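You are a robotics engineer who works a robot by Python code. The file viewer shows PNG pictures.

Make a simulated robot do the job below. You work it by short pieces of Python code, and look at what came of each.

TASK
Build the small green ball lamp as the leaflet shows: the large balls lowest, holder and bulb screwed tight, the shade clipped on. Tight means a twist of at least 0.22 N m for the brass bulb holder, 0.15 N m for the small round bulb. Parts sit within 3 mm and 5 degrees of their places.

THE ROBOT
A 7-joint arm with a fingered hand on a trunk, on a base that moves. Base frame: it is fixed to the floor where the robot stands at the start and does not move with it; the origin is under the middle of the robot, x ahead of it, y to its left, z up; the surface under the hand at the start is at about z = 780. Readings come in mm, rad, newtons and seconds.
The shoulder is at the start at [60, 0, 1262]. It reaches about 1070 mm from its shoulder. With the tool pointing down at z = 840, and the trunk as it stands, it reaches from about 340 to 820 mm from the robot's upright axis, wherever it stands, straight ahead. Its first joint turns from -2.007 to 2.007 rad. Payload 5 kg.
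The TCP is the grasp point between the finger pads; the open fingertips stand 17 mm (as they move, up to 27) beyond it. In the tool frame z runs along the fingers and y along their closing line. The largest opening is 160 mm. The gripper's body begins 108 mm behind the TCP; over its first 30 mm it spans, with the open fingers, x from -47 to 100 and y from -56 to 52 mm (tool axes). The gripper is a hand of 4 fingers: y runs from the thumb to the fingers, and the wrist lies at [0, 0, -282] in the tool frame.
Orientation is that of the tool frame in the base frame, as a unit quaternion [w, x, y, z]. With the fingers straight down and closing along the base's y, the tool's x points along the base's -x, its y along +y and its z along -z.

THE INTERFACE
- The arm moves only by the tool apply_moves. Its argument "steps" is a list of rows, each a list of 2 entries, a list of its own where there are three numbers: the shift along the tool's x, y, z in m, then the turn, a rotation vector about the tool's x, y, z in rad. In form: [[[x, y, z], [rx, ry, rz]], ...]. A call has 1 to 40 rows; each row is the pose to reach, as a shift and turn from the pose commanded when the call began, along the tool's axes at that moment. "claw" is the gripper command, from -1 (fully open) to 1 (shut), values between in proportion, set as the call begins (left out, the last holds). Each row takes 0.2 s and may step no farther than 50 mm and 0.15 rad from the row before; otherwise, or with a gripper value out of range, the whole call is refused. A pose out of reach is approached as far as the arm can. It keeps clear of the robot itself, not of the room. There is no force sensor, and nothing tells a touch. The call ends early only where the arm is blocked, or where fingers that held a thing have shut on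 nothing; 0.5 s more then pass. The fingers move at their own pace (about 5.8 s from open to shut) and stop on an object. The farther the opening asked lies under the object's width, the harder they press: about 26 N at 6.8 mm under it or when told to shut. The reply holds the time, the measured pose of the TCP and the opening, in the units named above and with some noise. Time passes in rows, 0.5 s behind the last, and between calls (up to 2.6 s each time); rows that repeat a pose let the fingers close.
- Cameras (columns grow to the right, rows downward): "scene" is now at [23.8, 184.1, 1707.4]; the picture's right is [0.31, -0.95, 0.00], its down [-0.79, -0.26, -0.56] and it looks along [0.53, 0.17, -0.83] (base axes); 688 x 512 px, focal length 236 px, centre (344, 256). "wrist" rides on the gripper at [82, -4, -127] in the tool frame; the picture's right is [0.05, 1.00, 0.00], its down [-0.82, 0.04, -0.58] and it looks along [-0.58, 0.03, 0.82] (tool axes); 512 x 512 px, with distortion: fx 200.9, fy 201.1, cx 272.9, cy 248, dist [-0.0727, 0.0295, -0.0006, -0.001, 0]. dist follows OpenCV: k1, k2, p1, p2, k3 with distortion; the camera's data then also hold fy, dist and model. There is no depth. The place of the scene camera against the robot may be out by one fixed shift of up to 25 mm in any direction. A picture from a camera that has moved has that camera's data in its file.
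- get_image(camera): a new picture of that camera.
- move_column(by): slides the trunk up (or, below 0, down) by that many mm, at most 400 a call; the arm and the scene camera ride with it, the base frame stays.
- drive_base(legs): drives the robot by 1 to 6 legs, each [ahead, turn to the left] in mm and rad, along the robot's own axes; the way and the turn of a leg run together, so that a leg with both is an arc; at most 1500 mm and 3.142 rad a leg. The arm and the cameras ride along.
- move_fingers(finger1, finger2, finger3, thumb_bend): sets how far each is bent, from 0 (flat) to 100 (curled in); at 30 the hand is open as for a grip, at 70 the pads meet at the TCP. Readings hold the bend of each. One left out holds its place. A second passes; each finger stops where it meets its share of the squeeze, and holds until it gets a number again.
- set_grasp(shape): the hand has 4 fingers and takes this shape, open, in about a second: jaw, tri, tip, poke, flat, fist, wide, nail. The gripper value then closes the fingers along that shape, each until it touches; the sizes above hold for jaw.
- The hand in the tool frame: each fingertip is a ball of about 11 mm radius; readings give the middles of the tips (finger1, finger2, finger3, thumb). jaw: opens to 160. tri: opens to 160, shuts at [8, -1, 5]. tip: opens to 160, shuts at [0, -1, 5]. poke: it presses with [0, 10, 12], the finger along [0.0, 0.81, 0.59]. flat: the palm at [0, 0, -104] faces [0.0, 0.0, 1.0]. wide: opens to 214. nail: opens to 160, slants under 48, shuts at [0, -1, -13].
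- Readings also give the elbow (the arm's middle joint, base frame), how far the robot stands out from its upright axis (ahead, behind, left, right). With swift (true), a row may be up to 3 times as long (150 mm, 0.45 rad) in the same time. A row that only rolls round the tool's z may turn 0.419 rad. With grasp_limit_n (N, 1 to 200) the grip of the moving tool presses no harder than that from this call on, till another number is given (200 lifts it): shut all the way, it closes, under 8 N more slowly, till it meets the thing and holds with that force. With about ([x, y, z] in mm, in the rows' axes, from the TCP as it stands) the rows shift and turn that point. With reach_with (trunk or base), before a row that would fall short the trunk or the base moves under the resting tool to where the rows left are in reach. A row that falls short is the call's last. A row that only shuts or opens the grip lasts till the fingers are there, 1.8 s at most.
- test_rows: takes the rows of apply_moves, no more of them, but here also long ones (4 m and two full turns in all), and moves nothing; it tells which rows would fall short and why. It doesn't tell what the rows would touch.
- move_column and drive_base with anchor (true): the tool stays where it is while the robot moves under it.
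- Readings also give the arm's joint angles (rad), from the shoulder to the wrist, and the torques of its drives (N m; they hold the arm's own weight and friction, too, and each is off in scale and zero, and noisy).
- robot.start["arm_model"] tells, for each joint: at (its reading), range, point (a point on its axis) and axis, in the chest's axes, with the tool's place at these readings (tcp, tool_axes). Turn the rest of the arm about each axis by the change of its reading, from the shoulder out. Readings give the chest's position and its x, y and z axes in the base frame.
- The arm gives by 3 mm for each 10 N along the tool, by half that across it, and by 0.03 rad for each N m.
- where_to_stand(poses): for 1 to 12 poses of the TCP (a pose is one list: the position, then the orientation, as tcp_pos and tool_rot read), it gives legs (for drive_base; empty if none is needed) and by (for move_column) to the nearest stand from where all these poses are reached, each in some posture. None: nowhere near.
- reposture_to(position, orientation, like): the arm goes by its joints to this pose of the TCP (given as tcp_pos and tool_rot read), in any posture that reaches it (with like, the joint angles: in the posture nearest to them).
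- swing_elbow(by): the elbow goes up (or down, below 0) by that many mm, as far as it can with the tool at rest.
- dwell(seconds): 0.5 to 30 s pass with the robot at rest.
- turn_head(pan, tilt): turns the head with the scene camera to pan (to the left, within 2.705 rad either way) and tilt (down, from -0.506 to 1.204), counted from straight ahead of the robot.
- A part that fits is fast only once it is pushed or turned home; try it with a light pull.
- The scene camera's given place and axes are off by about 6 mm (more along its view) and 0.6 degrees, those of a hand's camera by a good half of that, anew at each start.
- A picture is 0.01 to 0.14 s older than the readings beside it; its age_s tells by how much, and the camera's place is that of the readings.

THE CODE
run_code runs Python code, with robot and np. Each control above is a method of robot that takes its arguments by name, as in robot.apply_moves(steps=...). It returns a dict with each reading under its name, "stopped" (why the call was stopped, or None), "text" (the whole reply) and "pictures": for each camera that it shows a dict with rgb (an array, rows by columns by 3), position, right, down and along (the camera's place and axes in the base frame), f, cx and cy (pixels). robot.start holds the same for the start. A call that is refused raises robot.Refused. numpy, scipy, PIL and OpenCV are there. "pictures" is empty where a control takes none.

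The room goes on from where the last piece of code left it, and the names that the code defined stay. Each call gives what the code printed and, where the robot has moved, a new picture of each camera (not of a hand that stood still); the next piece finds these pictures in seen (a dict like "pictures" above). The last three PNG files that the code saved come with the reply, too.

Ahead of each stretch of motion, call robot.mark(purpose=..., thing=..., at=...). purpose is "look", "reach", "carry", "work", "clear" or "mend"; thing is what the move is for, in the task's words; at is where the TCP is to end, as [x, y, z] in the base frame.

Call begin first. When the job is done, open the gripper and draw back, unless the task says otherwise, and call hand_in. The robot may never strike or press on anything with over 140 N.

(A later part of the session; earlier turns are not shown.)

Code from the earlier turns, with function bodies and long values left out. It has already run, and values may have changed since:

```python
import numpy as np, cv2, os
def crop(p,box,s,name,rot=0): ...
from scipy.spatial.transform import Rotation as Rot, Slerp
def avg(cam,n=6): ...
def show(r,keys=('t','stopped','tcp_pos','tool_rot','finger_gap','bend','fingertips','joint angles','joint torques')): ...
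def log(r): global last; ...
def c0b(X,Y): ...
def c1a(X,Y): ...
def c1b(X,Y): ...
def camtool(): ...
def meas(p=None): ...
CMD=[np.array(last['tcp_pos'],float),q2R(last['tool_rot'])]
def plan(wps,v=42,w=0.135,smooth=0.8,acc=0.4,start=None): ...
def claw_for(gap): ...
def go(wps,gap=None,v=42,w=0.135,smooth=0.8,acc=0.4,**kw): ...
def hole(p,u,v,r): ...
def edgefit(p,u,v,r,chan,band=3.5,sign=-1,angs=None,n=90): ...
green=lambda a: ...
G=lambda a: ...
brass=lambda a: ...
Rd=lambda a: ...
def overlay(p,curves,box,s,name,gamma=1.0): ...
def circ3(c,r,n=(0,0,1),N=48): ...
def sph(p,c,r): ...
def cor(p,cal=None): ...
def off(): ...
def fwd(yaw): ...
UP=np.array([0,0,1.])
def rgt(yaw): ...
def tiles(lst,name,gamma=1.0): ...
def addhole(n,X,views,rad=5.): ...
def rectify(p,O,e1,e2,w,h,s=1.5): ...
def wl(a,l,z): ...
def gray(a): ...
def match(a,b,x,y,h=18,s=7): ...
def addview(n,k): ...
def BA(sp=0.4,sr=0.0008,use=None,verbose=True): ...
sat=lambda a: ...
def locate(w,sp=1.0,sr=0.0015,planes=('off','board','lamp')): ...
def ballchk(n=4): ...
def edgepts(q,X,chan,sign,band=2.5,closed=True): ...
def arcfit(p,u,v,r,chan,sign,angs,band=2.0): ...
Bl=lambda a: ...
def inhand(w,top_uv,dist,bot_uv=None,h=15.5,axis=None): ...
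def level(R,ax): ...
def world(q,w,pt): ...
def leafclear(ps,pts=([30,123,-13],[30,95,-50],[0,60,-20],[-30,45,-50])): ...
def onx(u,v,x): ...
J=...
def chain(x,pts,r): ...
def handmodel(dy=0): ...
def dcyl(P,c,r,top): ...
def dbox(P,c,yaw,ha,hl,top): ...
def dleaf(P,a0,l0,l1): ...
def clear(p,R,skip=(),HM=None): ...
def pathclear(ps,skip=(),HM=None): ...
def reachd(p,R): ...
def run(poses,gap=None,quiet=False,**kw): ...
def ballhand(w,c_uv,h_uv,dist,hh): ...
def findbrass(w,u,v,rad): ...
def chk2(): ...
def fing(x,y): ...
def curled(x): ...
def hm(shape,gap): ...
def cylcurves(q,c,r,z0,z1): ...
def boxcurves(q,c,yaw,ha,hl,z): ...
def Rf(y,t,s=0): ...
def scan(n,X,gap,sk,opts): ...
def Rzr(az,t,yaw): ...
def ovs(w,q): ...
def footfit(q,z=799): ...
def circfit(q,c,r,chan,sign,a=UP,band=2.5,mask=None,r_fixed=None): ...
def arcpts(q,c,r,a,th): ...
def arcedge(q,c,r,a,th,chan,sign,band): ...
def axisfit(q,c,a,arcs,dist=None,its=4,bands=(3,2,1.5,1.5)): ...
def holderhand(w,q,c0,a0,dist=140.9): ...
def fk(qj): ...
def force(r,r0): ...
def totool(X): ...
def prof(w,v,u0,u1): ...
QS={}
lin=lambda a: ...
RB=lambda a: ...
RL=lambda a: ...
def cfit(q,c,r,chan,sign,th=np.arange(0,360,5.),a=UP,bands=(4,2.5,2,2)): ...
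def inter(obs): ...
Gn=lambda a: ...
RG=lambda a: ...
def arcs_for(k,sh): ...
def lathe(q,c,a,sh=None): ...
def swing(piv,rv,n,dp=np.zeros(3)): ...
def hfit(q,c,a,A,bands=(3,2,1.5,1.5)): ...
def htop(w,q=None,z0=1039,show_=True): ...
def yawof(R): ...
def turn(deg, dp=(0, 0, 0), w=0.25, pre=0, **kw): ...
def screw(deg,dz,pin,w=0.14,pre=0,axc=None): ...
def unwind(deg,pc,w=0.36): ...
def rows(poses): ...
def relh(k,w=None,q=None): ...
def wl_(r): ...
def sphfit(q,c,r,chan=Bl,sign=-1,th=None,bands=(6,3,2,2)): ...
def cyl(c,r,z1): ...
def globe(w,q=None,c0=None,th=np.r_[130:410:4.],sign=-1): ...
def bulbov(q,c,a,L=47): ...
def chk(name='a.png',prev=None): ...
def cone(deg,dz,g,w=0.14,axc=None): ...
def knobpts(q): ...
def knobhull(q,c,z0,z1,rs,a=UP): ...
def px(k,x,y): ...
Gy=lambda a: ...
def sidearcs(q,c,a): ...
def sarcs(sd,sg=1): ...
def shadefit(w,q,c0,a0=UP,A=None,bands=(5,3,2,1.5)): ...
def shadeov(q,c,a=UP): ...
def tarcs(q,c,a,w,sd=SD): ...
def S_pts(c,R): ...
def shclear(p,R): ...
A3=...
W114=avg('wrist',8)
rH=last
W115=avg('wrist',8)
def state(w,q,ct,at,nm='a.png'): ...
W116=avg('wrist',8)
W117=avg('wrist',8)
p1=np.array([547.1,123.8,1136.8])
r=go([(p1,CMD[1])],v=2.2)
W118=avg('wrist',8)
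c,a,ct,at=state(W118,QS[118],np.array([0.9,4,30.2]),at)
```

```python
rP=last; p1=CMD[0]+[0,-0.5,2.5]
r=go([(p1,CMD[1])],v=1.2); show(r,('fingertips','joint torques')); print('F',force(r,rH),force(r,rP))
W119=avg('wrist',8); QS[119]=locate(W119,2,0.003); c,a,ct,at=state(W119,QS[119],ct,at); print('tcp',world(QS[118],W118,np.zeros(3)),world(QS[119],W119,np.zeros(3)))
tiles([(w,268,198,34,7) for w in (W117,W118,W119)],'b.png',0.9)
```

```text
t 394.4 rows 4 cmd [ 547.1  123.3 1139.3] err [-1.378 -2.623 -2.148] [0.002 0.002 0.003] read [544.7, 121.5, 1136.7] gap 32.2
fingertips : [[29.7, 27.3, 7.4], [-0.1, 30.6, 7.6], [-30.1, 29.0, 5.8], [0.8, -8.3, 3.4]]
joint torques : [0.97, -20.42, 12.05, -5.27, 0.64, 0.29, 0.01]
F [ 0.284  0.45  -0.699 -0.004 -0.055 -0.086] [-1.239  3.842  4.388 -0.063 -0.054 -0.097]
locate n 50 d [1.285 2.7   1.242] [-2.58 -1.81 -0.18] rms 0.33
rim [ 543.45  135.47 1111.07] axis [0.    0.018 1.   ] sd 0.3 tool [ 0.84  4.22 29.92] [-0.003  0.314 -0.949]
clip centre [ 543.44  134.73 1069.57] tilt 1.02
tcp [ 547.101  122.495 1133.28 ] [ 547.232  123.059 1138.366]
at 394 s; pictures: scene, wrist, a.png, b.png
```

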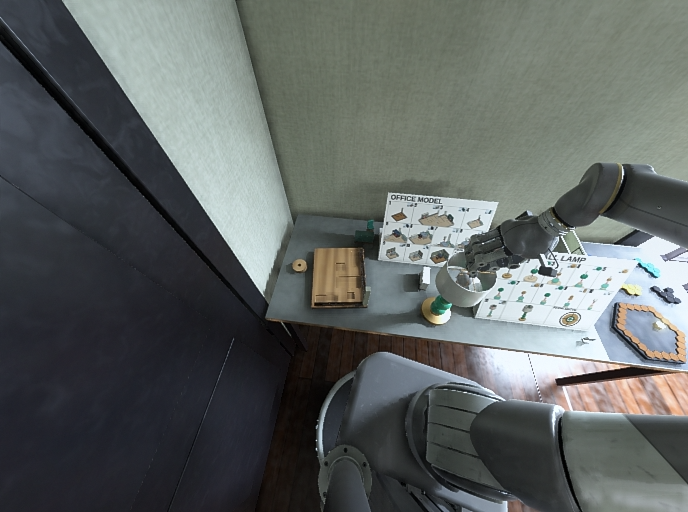

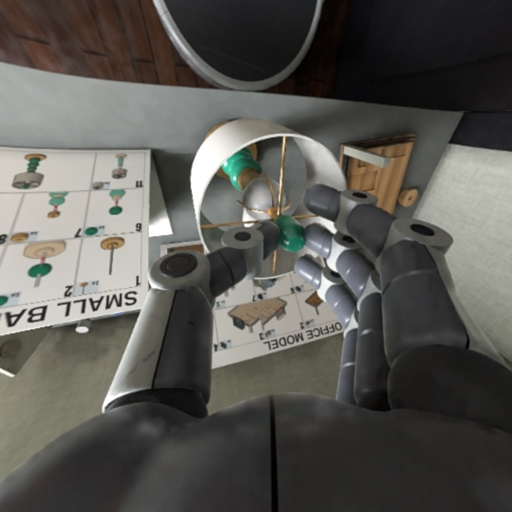

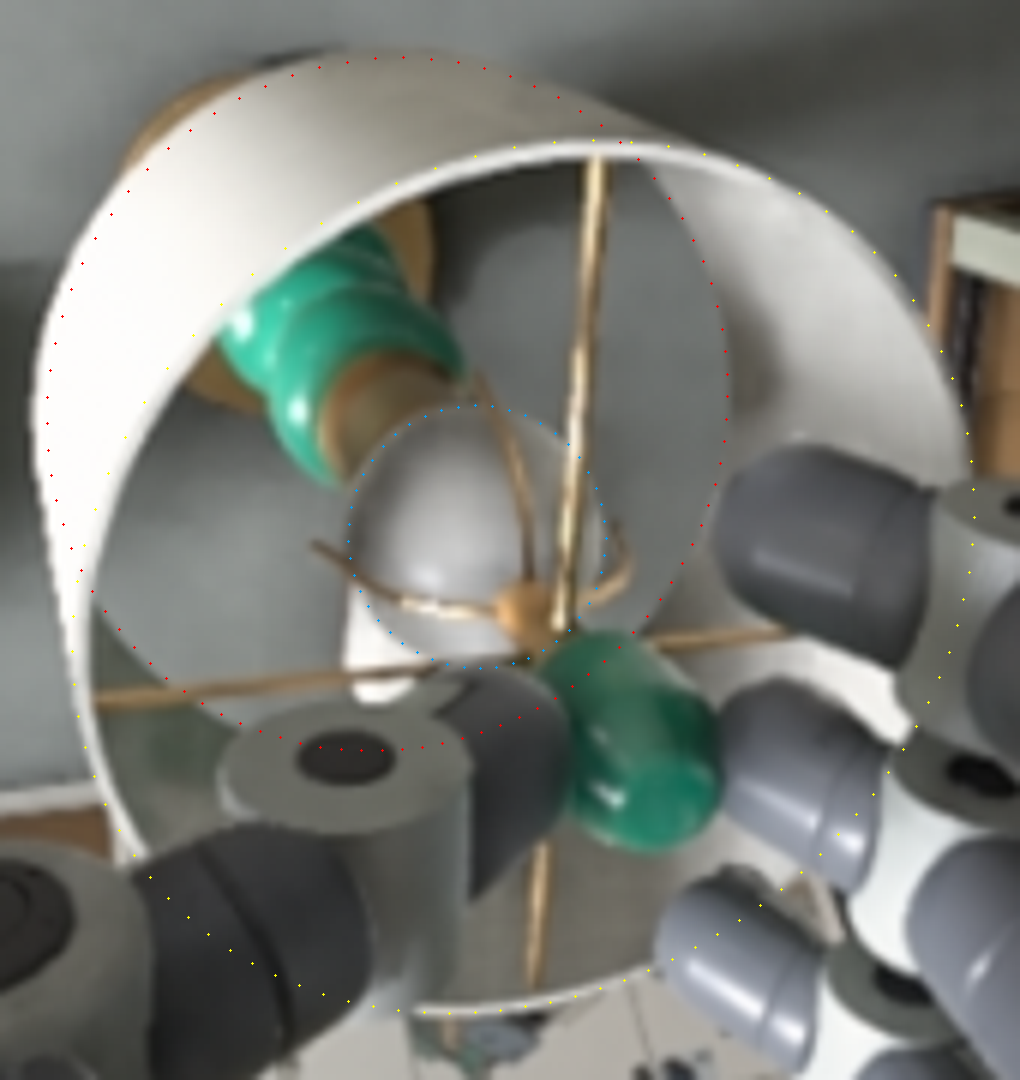

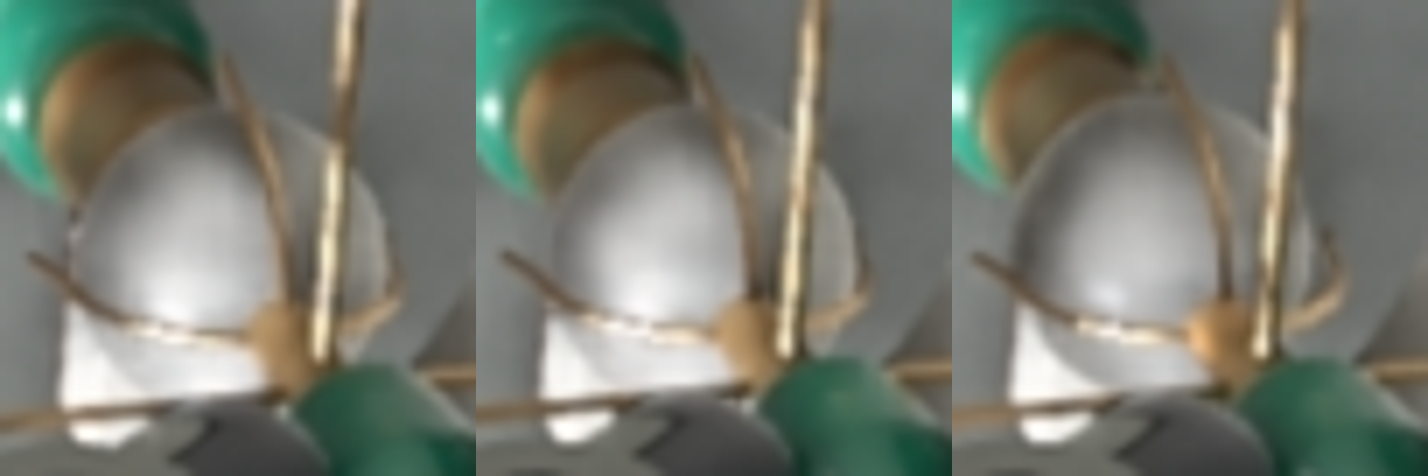

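```python
cc=ct-41.5*at; R1=Rot.from_rotvec(np.cross(a,UP)*0.85).as_matrix()@CMD[1]; C0=CMD[0]+CMD[1]@cc
robot.mark(purpose='mend',thing='shade',at=(C0-R1@cc).round(1).tolist())
ps=plan([(C0+[0.2,0,27]-R1@cc,R1)],v=8); ps+=plan([(C0+[0.2,0,0]-R1@cc,R1)],v=7,start=ps[-1])
r=run(ps); show(r,('fingertips','joint torques')); print('F',force(r,rH)); rH=r
W120=avg('wrist',8); QS[120]=locate(W120,2,0.003); c,a,ct,at=state(W120,QS[120],ct,at)
```

```text
t 397.0 rows 11 cmd [ 547.288  122.26  1139.115] err [-2.432 -3.298 -3.018] [0.001 0.005 0.001] read [545.9, 119.8, 1137.2] gap 32.2
fingertips : [[29.7, 27.3, 7.4], [-0.1, 30.6, 7.6], [-30.1, 29.0, 5.8], [0.8, -8.3, 3.4]]
joint torques : [1.58, -19.97, 12.8, -4.93, 0.68, 0.16, 0.09]
F [-0.04  -0.309  0.174  0.025 -0.002  0.005]
locate n 48 d [2.107 2.161 1.674] [-1.063 -1.685  1.374] rms 0.34
rim [ 543.18  133.87 1110.97] axis [0.009 0.    1.   ] sd 0.36 tool [ 0.88  4.24 29.67] [-0.009  0.312 -0.95 ]
clip centre [ 542.79  133.85 1069.47] tilt 0.54
at 397 s; pictures: scene, wrist, a.png
```

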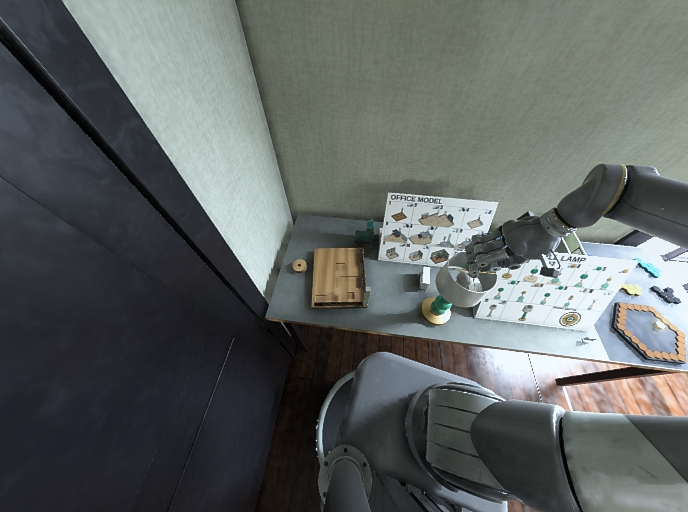

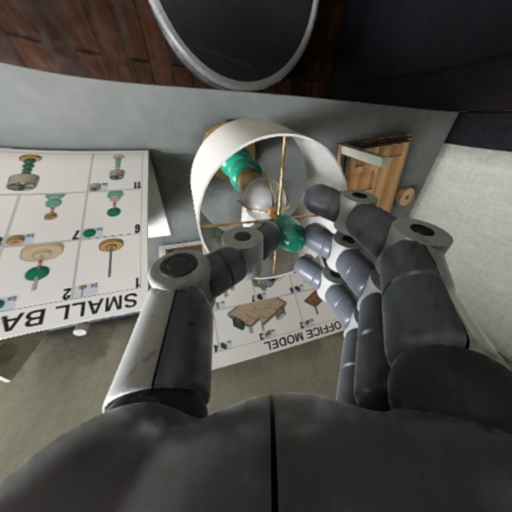

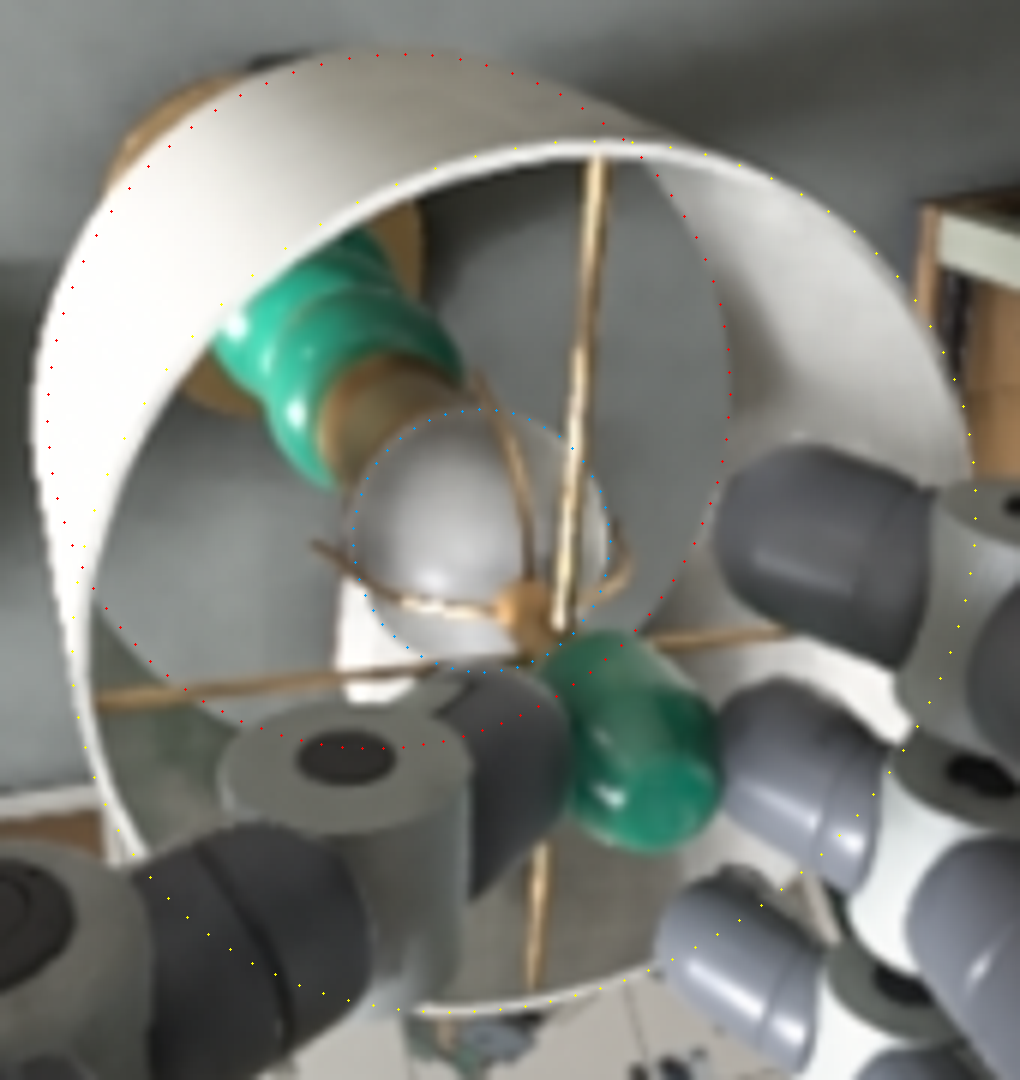

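```python
robot.mark(purpose='work',thing='shade',at=[547.6,122.4,1122])
WP=[]
for z,y in ((1136.3,122.7),(1133.5,122.7),(1126.5,122.3),(1122,121.8)):
    r=go([(np.array([547.6,y,z]),CMD[1])],v=2.0); print('F',force(r,rH),r['fingertips'][1],r['fingertips'][3])
    w=avg('wrist',8); q=locate(w,2,0.003); c,a,ct,at=state(w,q,ct,at); WP.append(w)
    if np.degrees(np.arccos(a[2]))>2.5 or r['stopped']: break
tiles([(w,268,198,30,6) for w in WP],'b.png',0.9)
```

```text
t 397.9 rows 3 cmd [ 547.6  122.7 1136.3] err [-2.303 -2.725 -3.084] [0.    0.006 0.002] read [546.6, 121.0, 1134.1] gap 32.2
F [ 0.154 -0.118 -0.022  0.011 -0.005  0.007] [-0.1, 30.6, 7.6] [0.8, -8.3, 3.4]
locate n 47 d [1.431 1.715 0.954] [ 0.344 -1.454  0.913] rms 0.34
rim [ 543.09  134.57 1107.43] axis [0.003 0.001 1.   ] sd 0.35 tool [ 0.73  4.19 29.68] [-0.002  0.314 -0.95 ]
clip centre [ 542.97  134.54 1065.93] tilt 0.17
t 398.7 rows 3 cmd [ 547.6  122.7 1133.5] err [-2.448 -2.314 -1.935] [0.003 0.005 0.001] read [546.2, 120.4, 1132.0] gap 31.8
F [ 0.321  0.551  1.57  -0.037 -0.045 -0.112] [-0.1, 30.6, 7.6] [0.8, -8.3, 3.4]
locate n 48 d [1.887 1.425 1.665] [-1.389 -0.87   1.006] rms 0.34
rim [ 543.22  134.58 1106.64] axis [ 0.007 -0.001  1.   ] sd 0.37 tool [ 0.83  4.36 29.43] [-0.007  0.312 -0.95 ]
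clip centre [ 542.91  134.62 1065.14] tilt 0.43
t 399.9 rows 6 cmd [ 547.6  122.3 1126.5] err [-1.687 -3.11   2.267] [0.011 0.004 0.002] read [546.6, 120.3, 1130.2] gap 31.1
F [-0.358 -1.156 13.003 -0.067 -0.085 -0.098] [-0.8, 31.6, 8.4] [0.0, -7.5, 2.7]
locate n 47 d [1.474 2.012 1.926] [-1.64  -2.252 -0.264] rms 0.34
rim [ 543.57  134.64 1105.72] axis [0.005 0.003 1.   ] sd 0.31 tool [ 0.97  5.43 28.27] [-0.009  0.323 -0.947]
clip centre [ 543.35  134.53 1064.22] tilt 0.35
t 401.2 rows 4 cmd [ 547.6  121.8 1122. ] err [-2.159 -1.228  5.978] [-0.001 -0.001  0.005] read [545.8, 121.9, 1127.7] gap 40.1
F [-2.559  7.168 21.51  -0.16  -0.005  0.032] [0.2, 23.4, 6.0] [-0.2, -17.7, 4.9]
locate n 46 d [1.519 2.972 0.198] [-0.116  0.068  0.016] rms 0.34
rim [ 542.    135.24 1108.87] axis [0.01  0.039 0.999] sd 0.51 tool [ 2.2   5.91 22.22] [-0.021  0.345 -0.939]
clip centre [ 541.59  133.63 1067.41] tilt 2.29
at 401 s; pictures: scene, wrist, a.png, b.png
```

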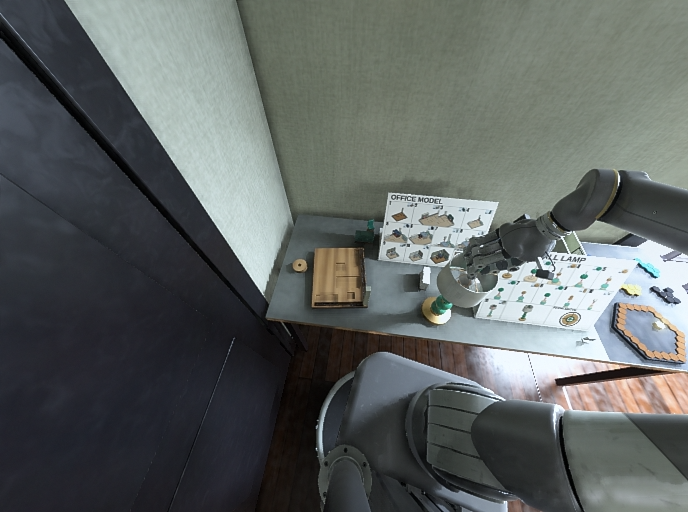

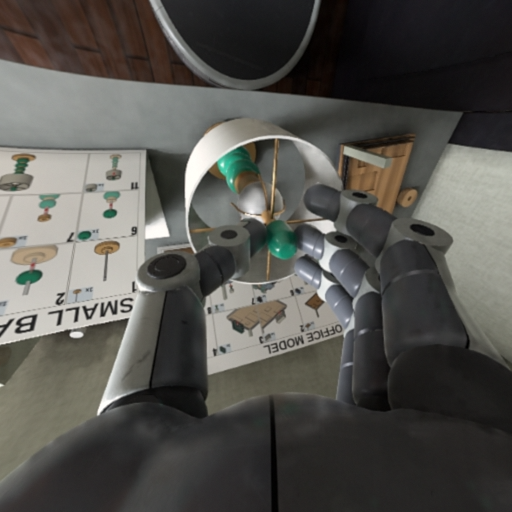

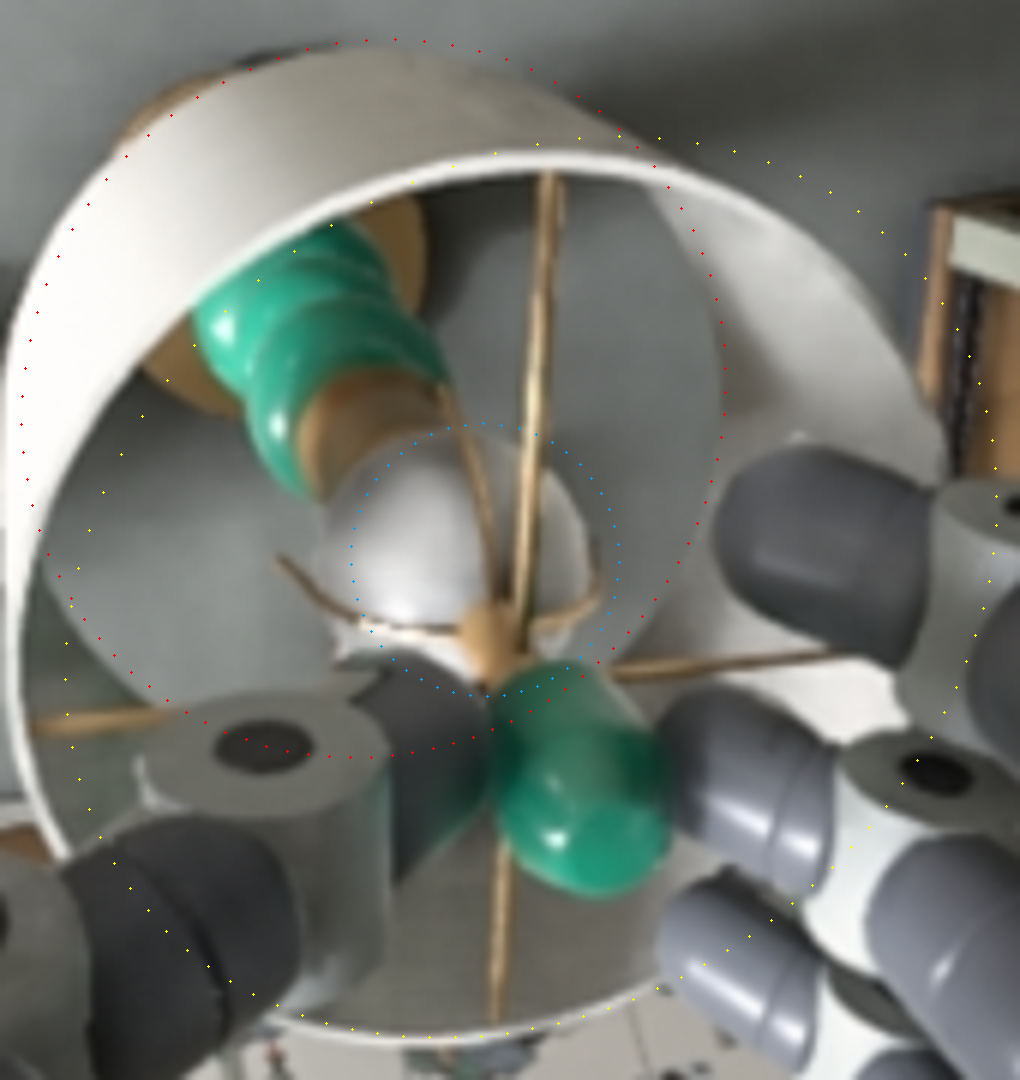

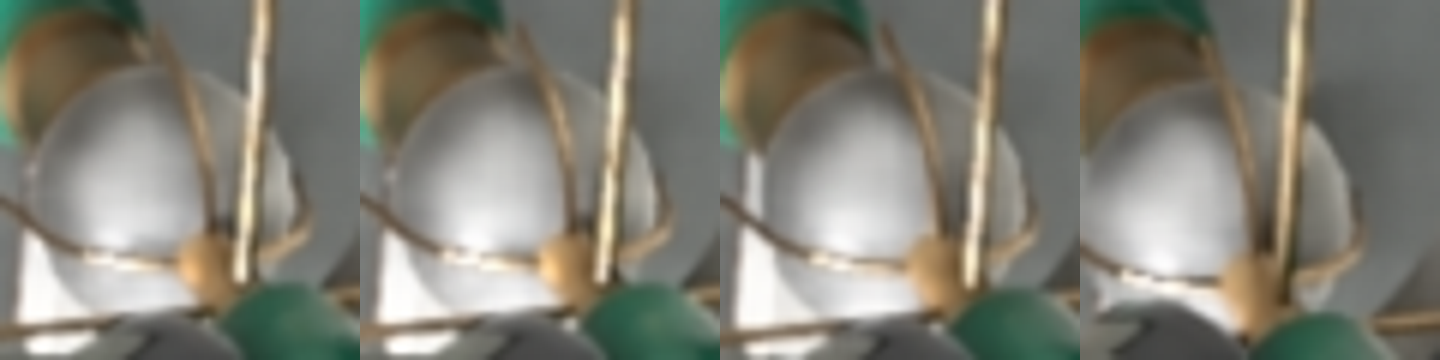

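```python
W121=WP[-1]; q=locate(W121,2,0.003)
c,a,ct,at=state(W121,q,np.array([1,-2.5,25.5]),np.array([-0.005,0.29,-0.957])); c,a,ct,at=state(W121,q,ct,at)
print(last['joint torques'],world(q,W121,np.zeros(3)),CMD[0]); print('pinch',world(q,W121,np.array([0,2.8,5.4])))
```

```text
locate n 46 d [1.519 2.972 0.198] [-0.116  0.068  0.016] rms 0.34
rim [ 545.69  128.41 1106.77] axis [ 0.015 -0.026  1.   ] sd 0.35 tool [ 0.18 -1.86 21.9 ] [-0.012  0.284 -0.959]
clip centre [ 545.05  129.48 1065.29] tilt 1.72
rim [ 545.69  128.41 1106.77] axis [ 0.015 -0.026  1.   ] sd 0.35 tool [ 0.18 -1.86 21.9 ] [-0.012  0.284 -0.959]
clip centre [ 545.05  129.48 1065.29] tilt 1.72
[4.61, -18.84, 4.34, -2.5, -2.4, -1.26, 0.09] [ 546.951  123.531 1128.164] [ 547.6  121.8 1122. ]
pinch [ 545.97   127.76  1123.903]
at 401 s; pictures: a.png
```

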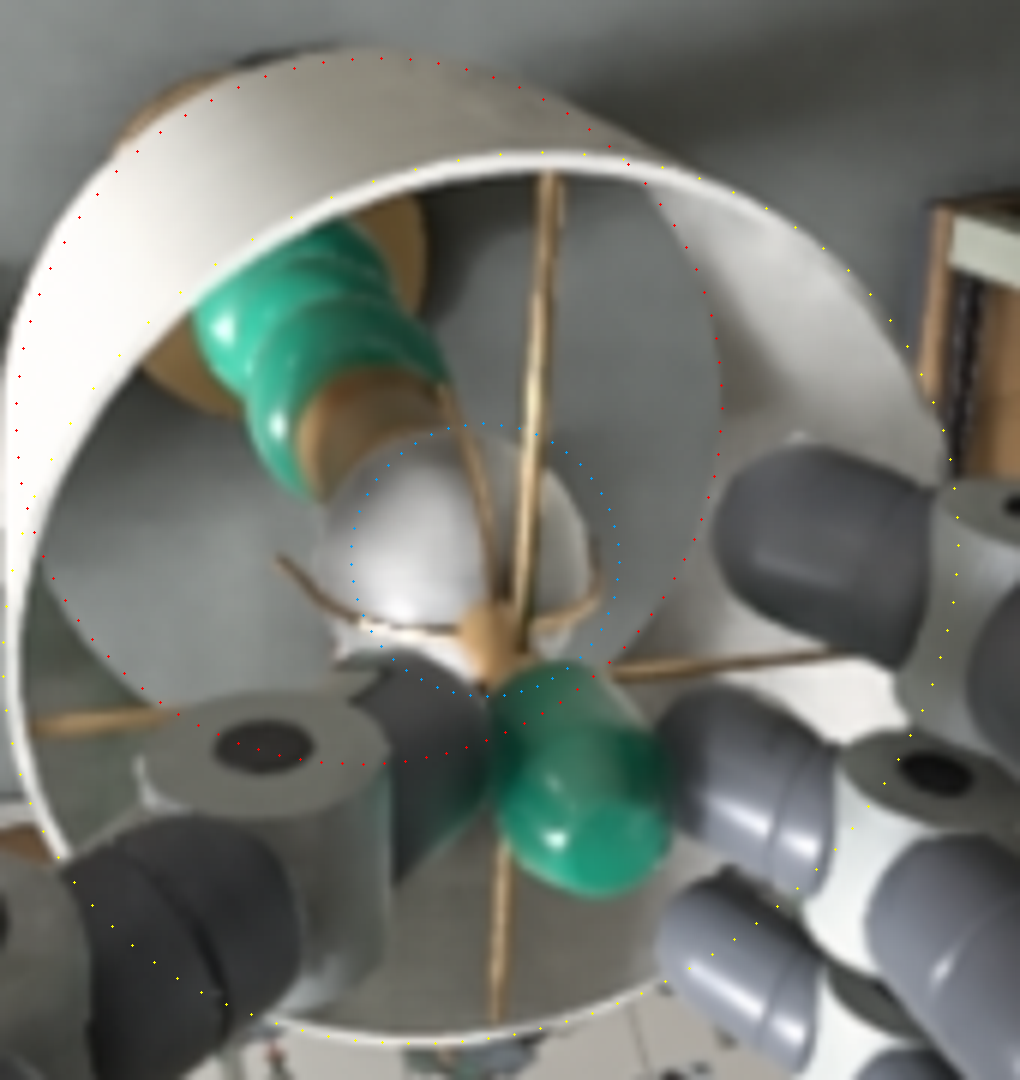

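```python
p1=np.array([546.0,128.3,1127.5])
robot.mark(purpose='mend',thing='shade',at=p1.tolist())
r=go([(p1,CMD[1])],v=1.6); print('F',force(r,rH),r['fingertips'][1],r['fingertips'][3],r['joint torques'])
W122=avg('wrist',8); q=locate(W122,2,0.003); ct0=ct+[0,(r['fingertips'][1][1]-23.4),0]; c,a,ct,at=state(W122,q,ct0,at); c,a,ct,at=state(W122,q,ct,at)
```

```text
t 402.8 rows 8 cmd [ 546.   128.3 1127.5] err [-1.499 -1.001 -0.175] [-0.005 -0.     0.003] read [543.6, 127.5, 1127.7] gap 41.0
F [-1.897  4.76  10.008 -0.138 -0.038  0.037] [-0.3, 23.5, 5.9] [0.4, -18.8, 6.4] [3.17, -19.17, 7.91, -4.52, -0.96, -0.64, 0.11]
locate n 45 d [0.68  1.695 1.636] [-0.26   0.068  0.526] rms 0.07
rim [ 544.15  132.8  1105.8 ] axis [ 0.01  -0.011  1.   ] sd 0.32 tool [ 0.14 -3.38 23.22] [-0.009  0.295 -0.956]
clip centre [ 543.75  133.28 1064.31] tilt 0.86
rim [ 544.15  132.8  1105.81] axis [ 0.009 -0.011  1.   ] sd 0.32 tool [ 0.14 -3.38 23.22] [-0.009  0.295 -0.956]
clip centre [ 543.76  133.27 1064.31] tilt 0.85
at 403 s; pictures: scene, wrist, a.png
```

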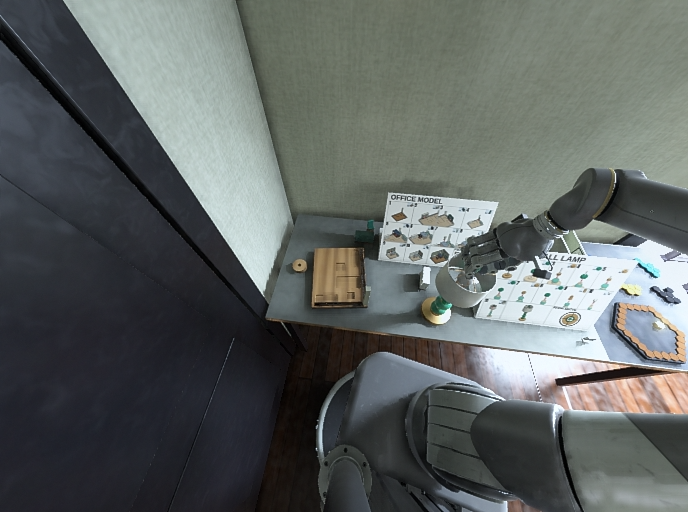

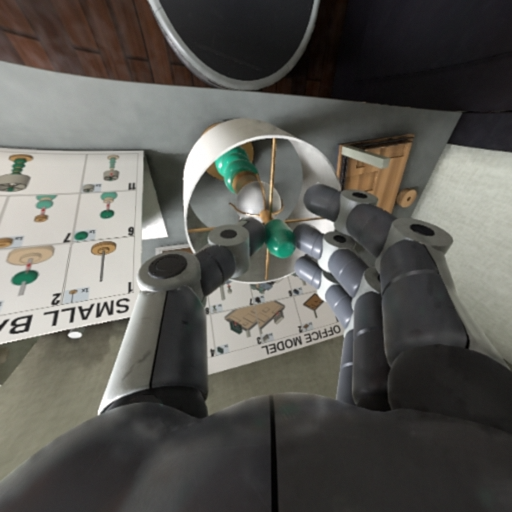

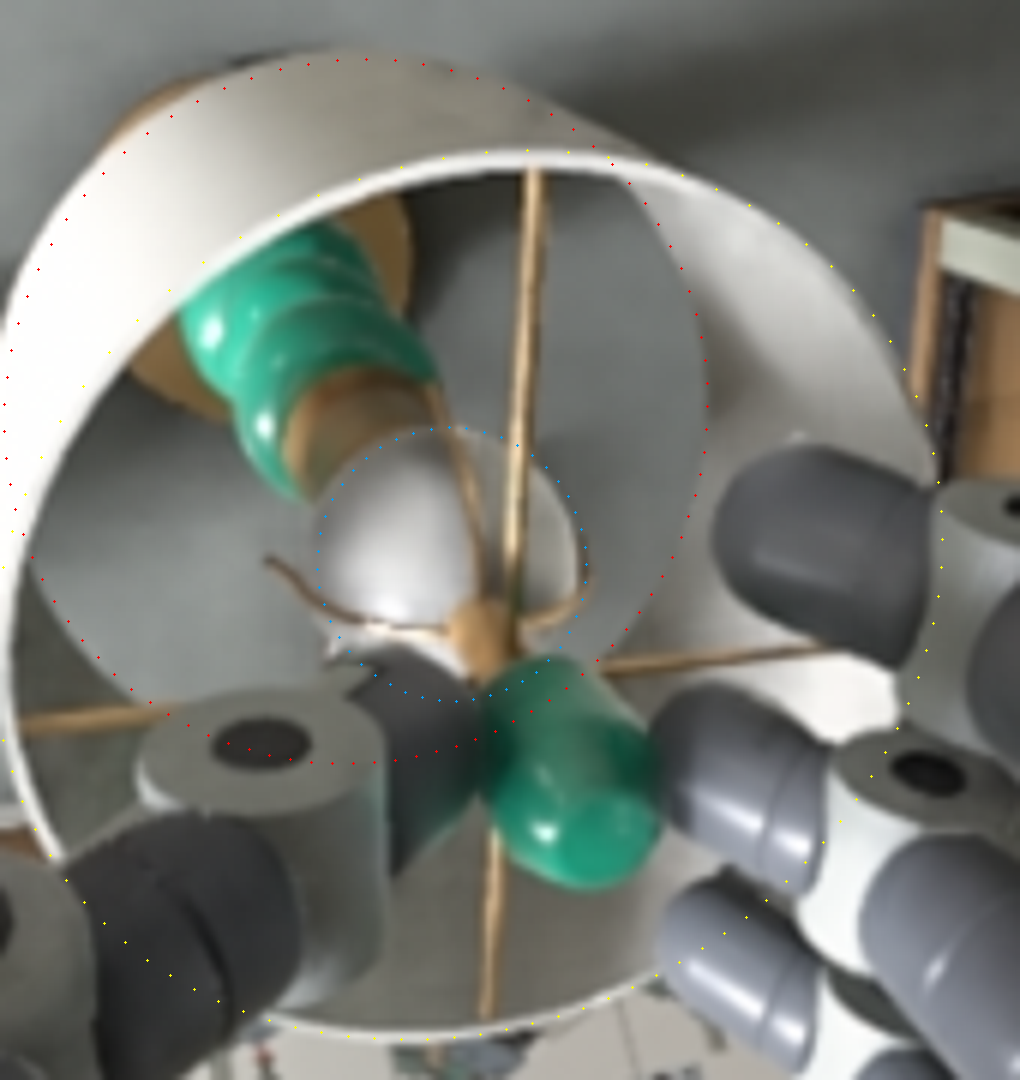

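```python
p1=np.array([545.2,131.7,1132.0])
robot.mark(purpose='work',thing='shade',at=p1.tolist())
r=go([(p1,CMD[1])],v=1.3); print('F',force(r,rH),r['fingertips'][1],r['fingertips'][3],r['joint torques'])
W123=avg('wrist',8); q=locate(W123,2,0.003); ct0=ct+[0,(r['fingertips'][1][1]-23.5),0]; c,a,ct,at=state(W123,q,ct0,at); c,a,ct,at=state(W123,q,ct,at)
```

```text
t 404.5 rows 6 cmd [ 545.2  131.7 1132. ] err [-0.927 -3.571 -3.885] [-0.004  0.007  0.002] read [544.9, 128.8, 1128.6] gap 39.6
F [-2.451 -2.898 -3.842  0.027 -0.025 -0.097] [-0.5, 24.0, 6.6] [-1.1, -16.8, 5.9] [-0.31, -19.89, 14.95, -6.29, 1.42, -0.22, 0.01]
locate n 46 d [0.524 1.672 0.74 ] [ 0.919 -2.092 -0.055] rms 0.36
rim [ 543.84  134.45 1105.71] axis [ 0.009 -0.002  1.   ] sd 0.27 tool [ 0.1  -2.78 23.65] [-0.006  0.307 -0.952]
clip centre [ 543.46  134.52 1064.21] tilt 0.54
rim [ 543.84  134.45 1105.7 ] axis [ 0.009 -0.002  1.   ] sd 0.27 tool [ 0.1  -2.79 23.66] [-0.006  0.307 -0.952]
clip centre [ 543.47  134.51 1064.2 ] tilt 0.52
at 404 s; pictures: scene, wrist, a.png
```

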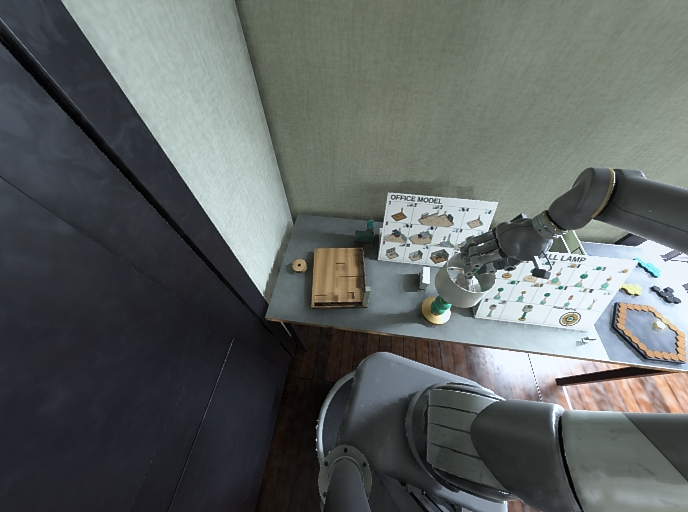

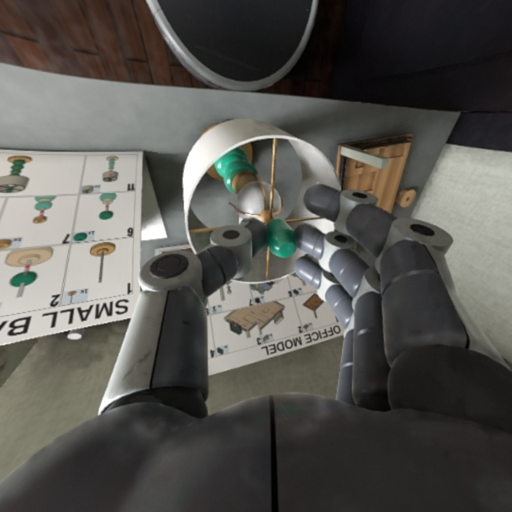

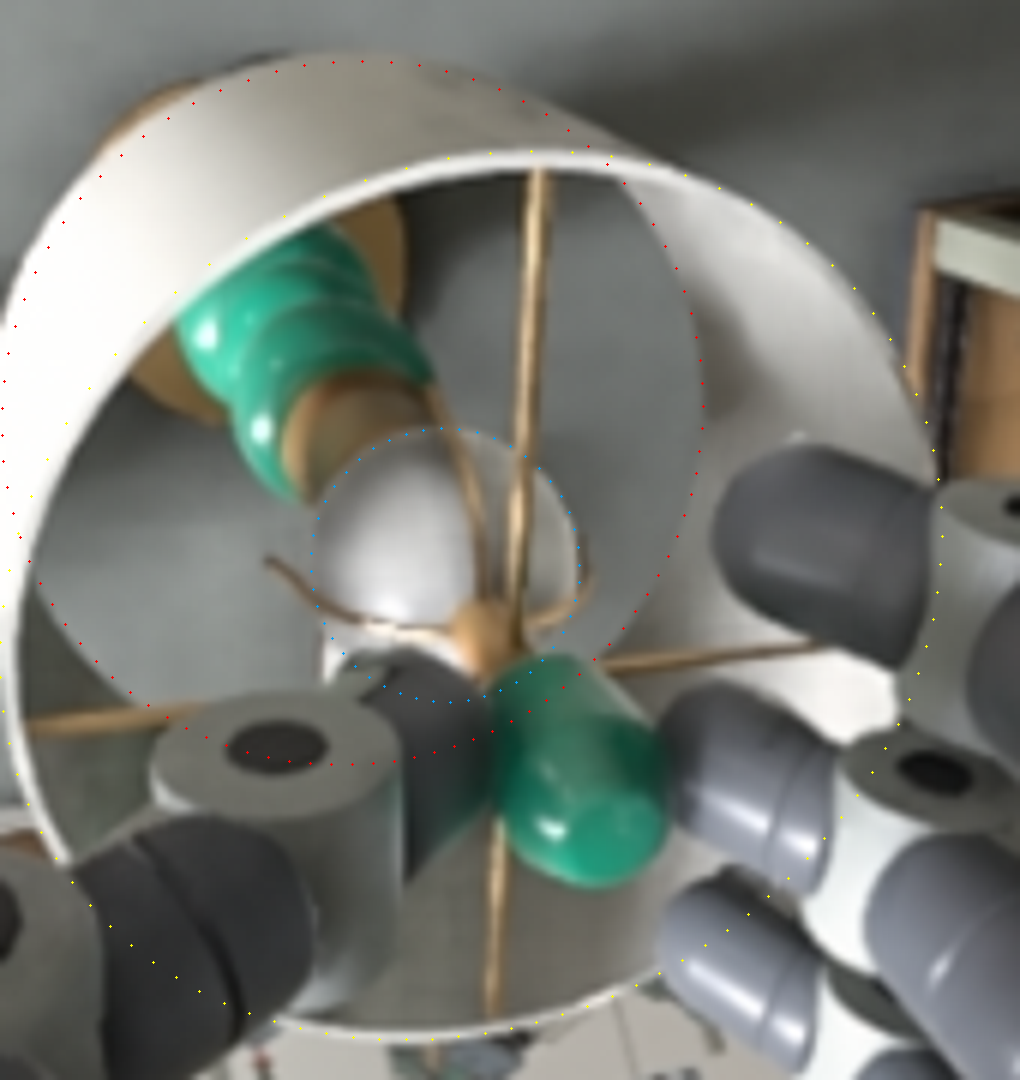

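```python
print(last['bend'],J)
for g in (8,16,24,36):
    H=hm('jaw',g); h=(H[:,:3]-ct)@at-H[:,3]; d=H[:,:3]-ct; rad=np.linalg.norm(d-np.outer(d@at,at),axis=1); i=np.argsort(h)[:6]
    print(g,[(H[k].round().tolist(),round(h[k],1),round(rad[k])) for k in i])
S123=avg('scene',10); crop(S123,(415,225,535,335),8,'c.png')
```

```text
[61.0, 63.0, 61.0, 69.0] {'f2d': array([ 11.   ,  62.128, -16.584]), 'f2m': array([ 12.   ,  66.414, -58.263]), 'td': array([ 14.   , -56.195, -22.778]), 'tm': array([ 15.   , -72.544, -59.917]), 'f1d': array([ 41.   , 109.421, -32.839]), 'f1m': array([ 42.   ,  79.918, -65.294]), 'f3d': array([-19.   ,  -5.448, -40.182]), 'f3m': array([-18.   ,  34.606, -50.813])}
8 [([0.0, -17.0, 4.0, 14.0], np.float64(0.8), 20), ([0.0, -20.0, -3.0, 16.0], np.float64(3.9), 24), ([0.0, -22.0, -9.0, 16.0], np.float64(9.5), 29), ([30.0, 15.0, 6.0, 11.0], np.float64(10.6), 32), ([0.0, 15.0, 6.0, 11.0], np.float64(10.8), 12), ([-30.0, 15.0, 6.0, 11.0], np.float64(11.0), 32)]
16 [([0.0, -21.0, 4.0, 14.0], np.float64(-0.4), 23), ([0.0, -23.0, -3.0, 16.0], np.float64(2.7), 28), ([0.0, -26.0, -9.0, 16.0], np.float64(8.3), 32), ([30.0, 19.0, 6.0, 11.0], np.float64(11.8), 34), ([0.0, 19.0, 6.0, 11.0], np.float64(12.0), 15), ([-30.0, 19.0, 6.0, 11.0], np.float64(12.2), 34)]
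24 [([0.0, -25.0, 4.0, 14.0], np.float64(-1.6), 27), ([0.0, -27.0, -3.0, 16.0], np.float64(1.5), 32), ([0.0, -30.0, -9.0, 16.0], np.float64(7.2), 36), ([0.0, -32.0, -16.0, 16.0], np.float64(12.8), 40), ([30.0, 23.0, 6.0, 11.0], np.float64(13.1), 36), ([0.0, 23.0, 6.0, 11.0], np.float64(13.3), 19)]
36 [([0.0, -31.0, 4.0, 14.0], np.float64(-3.5), 33), ([0.0, -33.0, -3.0, 16.0], np.float64(-0.3), 37), ([0.0, -35.0, -9.0, 16.0], np.float64(5.4), 41), ([0.0, -38.0, -16.0, 16.0], np.float64(11.1), 45), ([30.0, 29.0, 6.0, 11.0], np.float64(14.9), 39), ([0.0, 29.0, 6.0, 11.0], np.float64(15.1), 25)]
at 404 s; pictures: c.png
```

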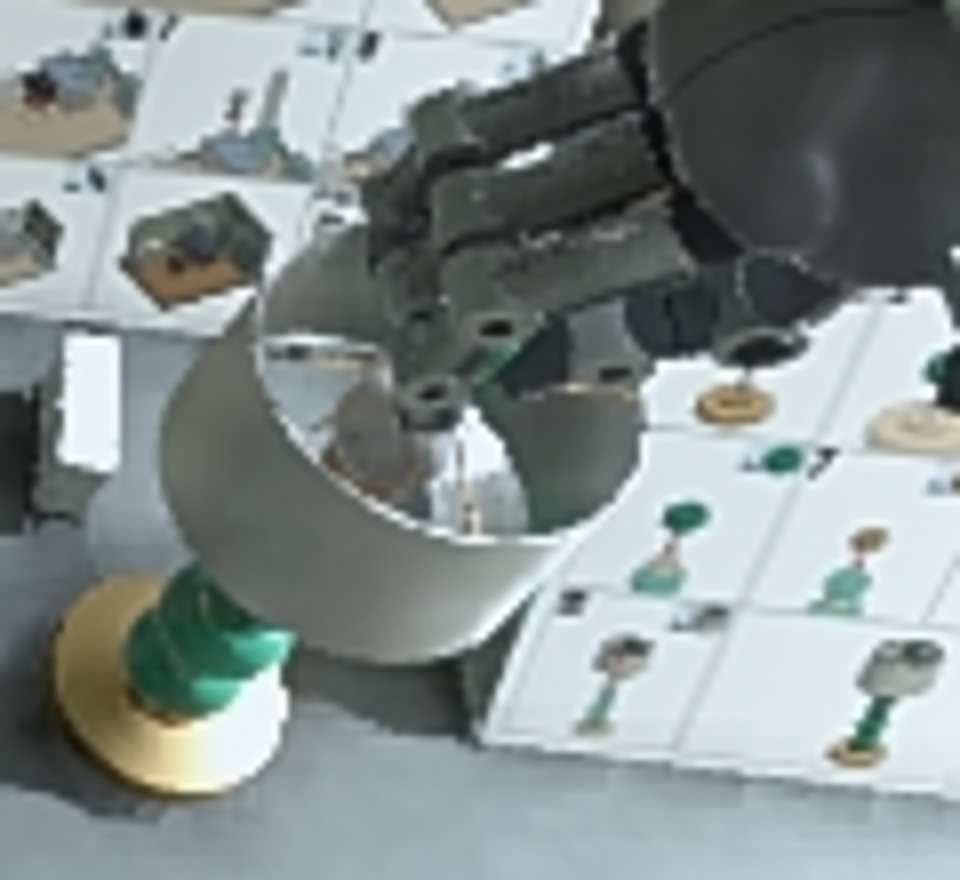

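```python
robot.mark(purpose='clear',thing='shade',at=[505,110,1270])
r=log(robot.move_fingers(finger2=58,thumb_bend=63)); show(r,('bend','fingertips','joint torques')); print(force(r,rH))
W124=avg('wrist',8); q=locate(W124,2,0.003); c,a,ct,at=state(W124,q,ct+[0,0,1.5],at); c,a,ct,at=state(W124,q,ct,at)
ft=np.array(r['fingertips']); d=ft-ct; print('tips: radius',np.linalg.norm(d-np.outer(d@at,at),axis=1),'height',d@at)
```

```text
bend : [61.0, 57.0, 61.0, 62.0]
fingertips : [[29.7, 27.3, 7.4], [0.6, 36.1, 5.7], [-30.1, 29.0, 5.8], [0.5, -28.0, 4.2]]
joint torques : [1.42, -19.42, 12.37, -4.87, 0.59, 0.25, 0.03]
[ 0.348  0.458  0.155 -0.025 -0.024 -0.066]
locate n 47 d [1.053 2.191 0.8  ] [-1.654 -1.369 -0.904] rms 0.35
rim [ 543.67  134.22 1105.82] axis [ 0.009 -0.004  1.   ] sd 0.32 tool [ 1.53 -4.34 24.88] [-0.007  0.308 -0.951]
clip centre [ 543.3   134.39 1064.32] tilt 0.56
rim [ 543.67  134.22 1105.82] axis [ 0.009 -0.004  1.   ] sd 0.32 tool [ 1.53 -4.34 24.88] [-0.007  0.308 -0.951]
clip centre [ 543.3   134.39 1064.32] tilt 0.56
tips: radius [37.61  32.57  40.691 28.895] height [26.18  30.714 28.645 12.384]
at 406 s; pictures: scene, wrist, a.png
```

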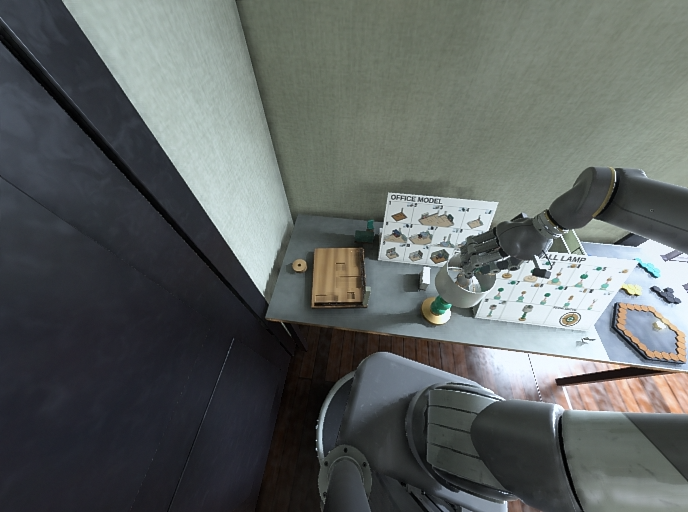

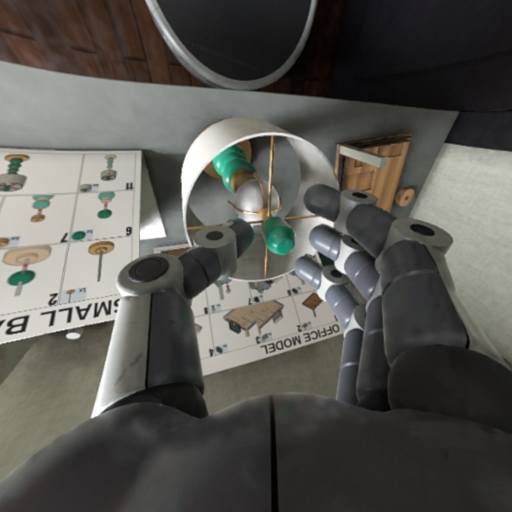

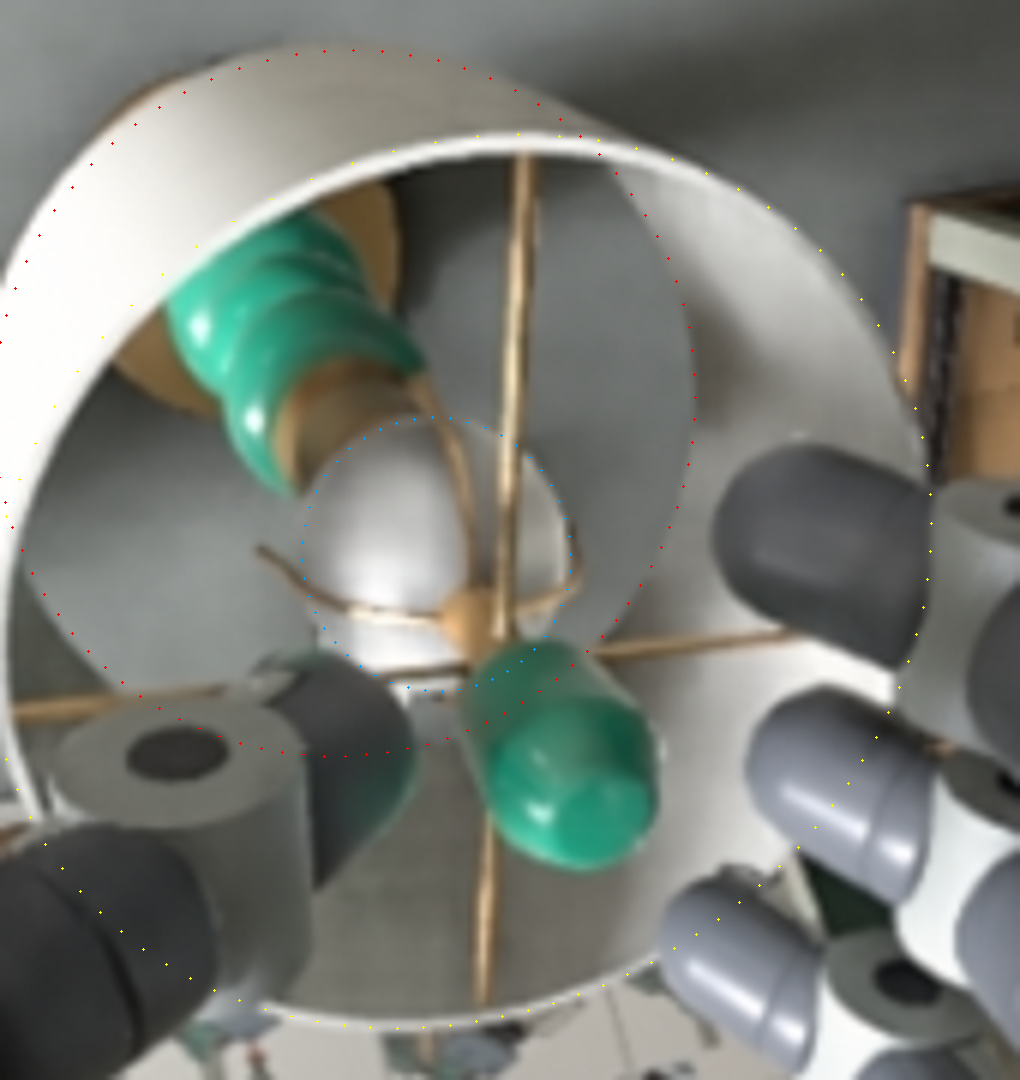

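```python
p0=CMD[0].copy(); R0=CMD[1]
ps=plan([(p0+[0,-1,55],R0),([505,110,1270],R0)],v=9,acc=0.5,smooth=1.0)
t=robot.test_rows(steps=rows(ps)); print(len(ps),t['text'])
if 'every row is in reach' in t['text']:
    r=run(ps,claw=-1.0); show(r)
    W125=avg('wrist',8); q=locate(W125,2,0.003); S125=avg('scene',10)
    overlay(q,shadeov(q,c,a)+[sph(q,np.array([543.4,134.5,1063.5]),22.5)],(200,120,350,270),6,'a.png',0.9)
    crop(S125,(255,190,688,370),3.4,'b.png')
    crop(robot.start['pictures']['scene'],(0,0,688,512),2,'c.png')
```

```text
18 every row is in reach
fingertips at the last pose, as now bent (base frame): [[468.0, 130.0, 1269.0], [496.0, 144.0, 1273.0], [526.0, 144.0, 1271.0], [510.0, 84.0, 1255.0]]
t 409.5 rows 18 cmd [ 505.  110. 1270.] err [-1.603 -3.052 -2.217] [0.002 0.002 0.001] read [502.8, 108.5, 1268.6] gap 159.4
t : 409.5
stopped : None
tcp_pos : [502.8, 108.5, 1268.6]
tool_rot : [-0.018, -0.112, 0.981, 0.158]
finger_gap : 159.4
bend : [30.0, 30.0, 30.0, 30.0]
fingertips : [[29.9, 89.9, 6.3], [-0.5, 89.6, 6.3], [-29.6, 90.3, 6.0], [-0.3, -91.7, 5.0]]
joint angles : [1.829, 0.621, 1.861, 1.96, -0.798, 1.709, -2.136]
joint torques : [0.83, -12.82, 10.69, -6.3, 0.62, 0.45, 0.0]
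locate n 88 d [0.018 3.398 1.481] [-2.092 -1.148  0.006] rms 0.09
at 410 s; pictures: scene, wrist, a.png, b.png, c.png
```

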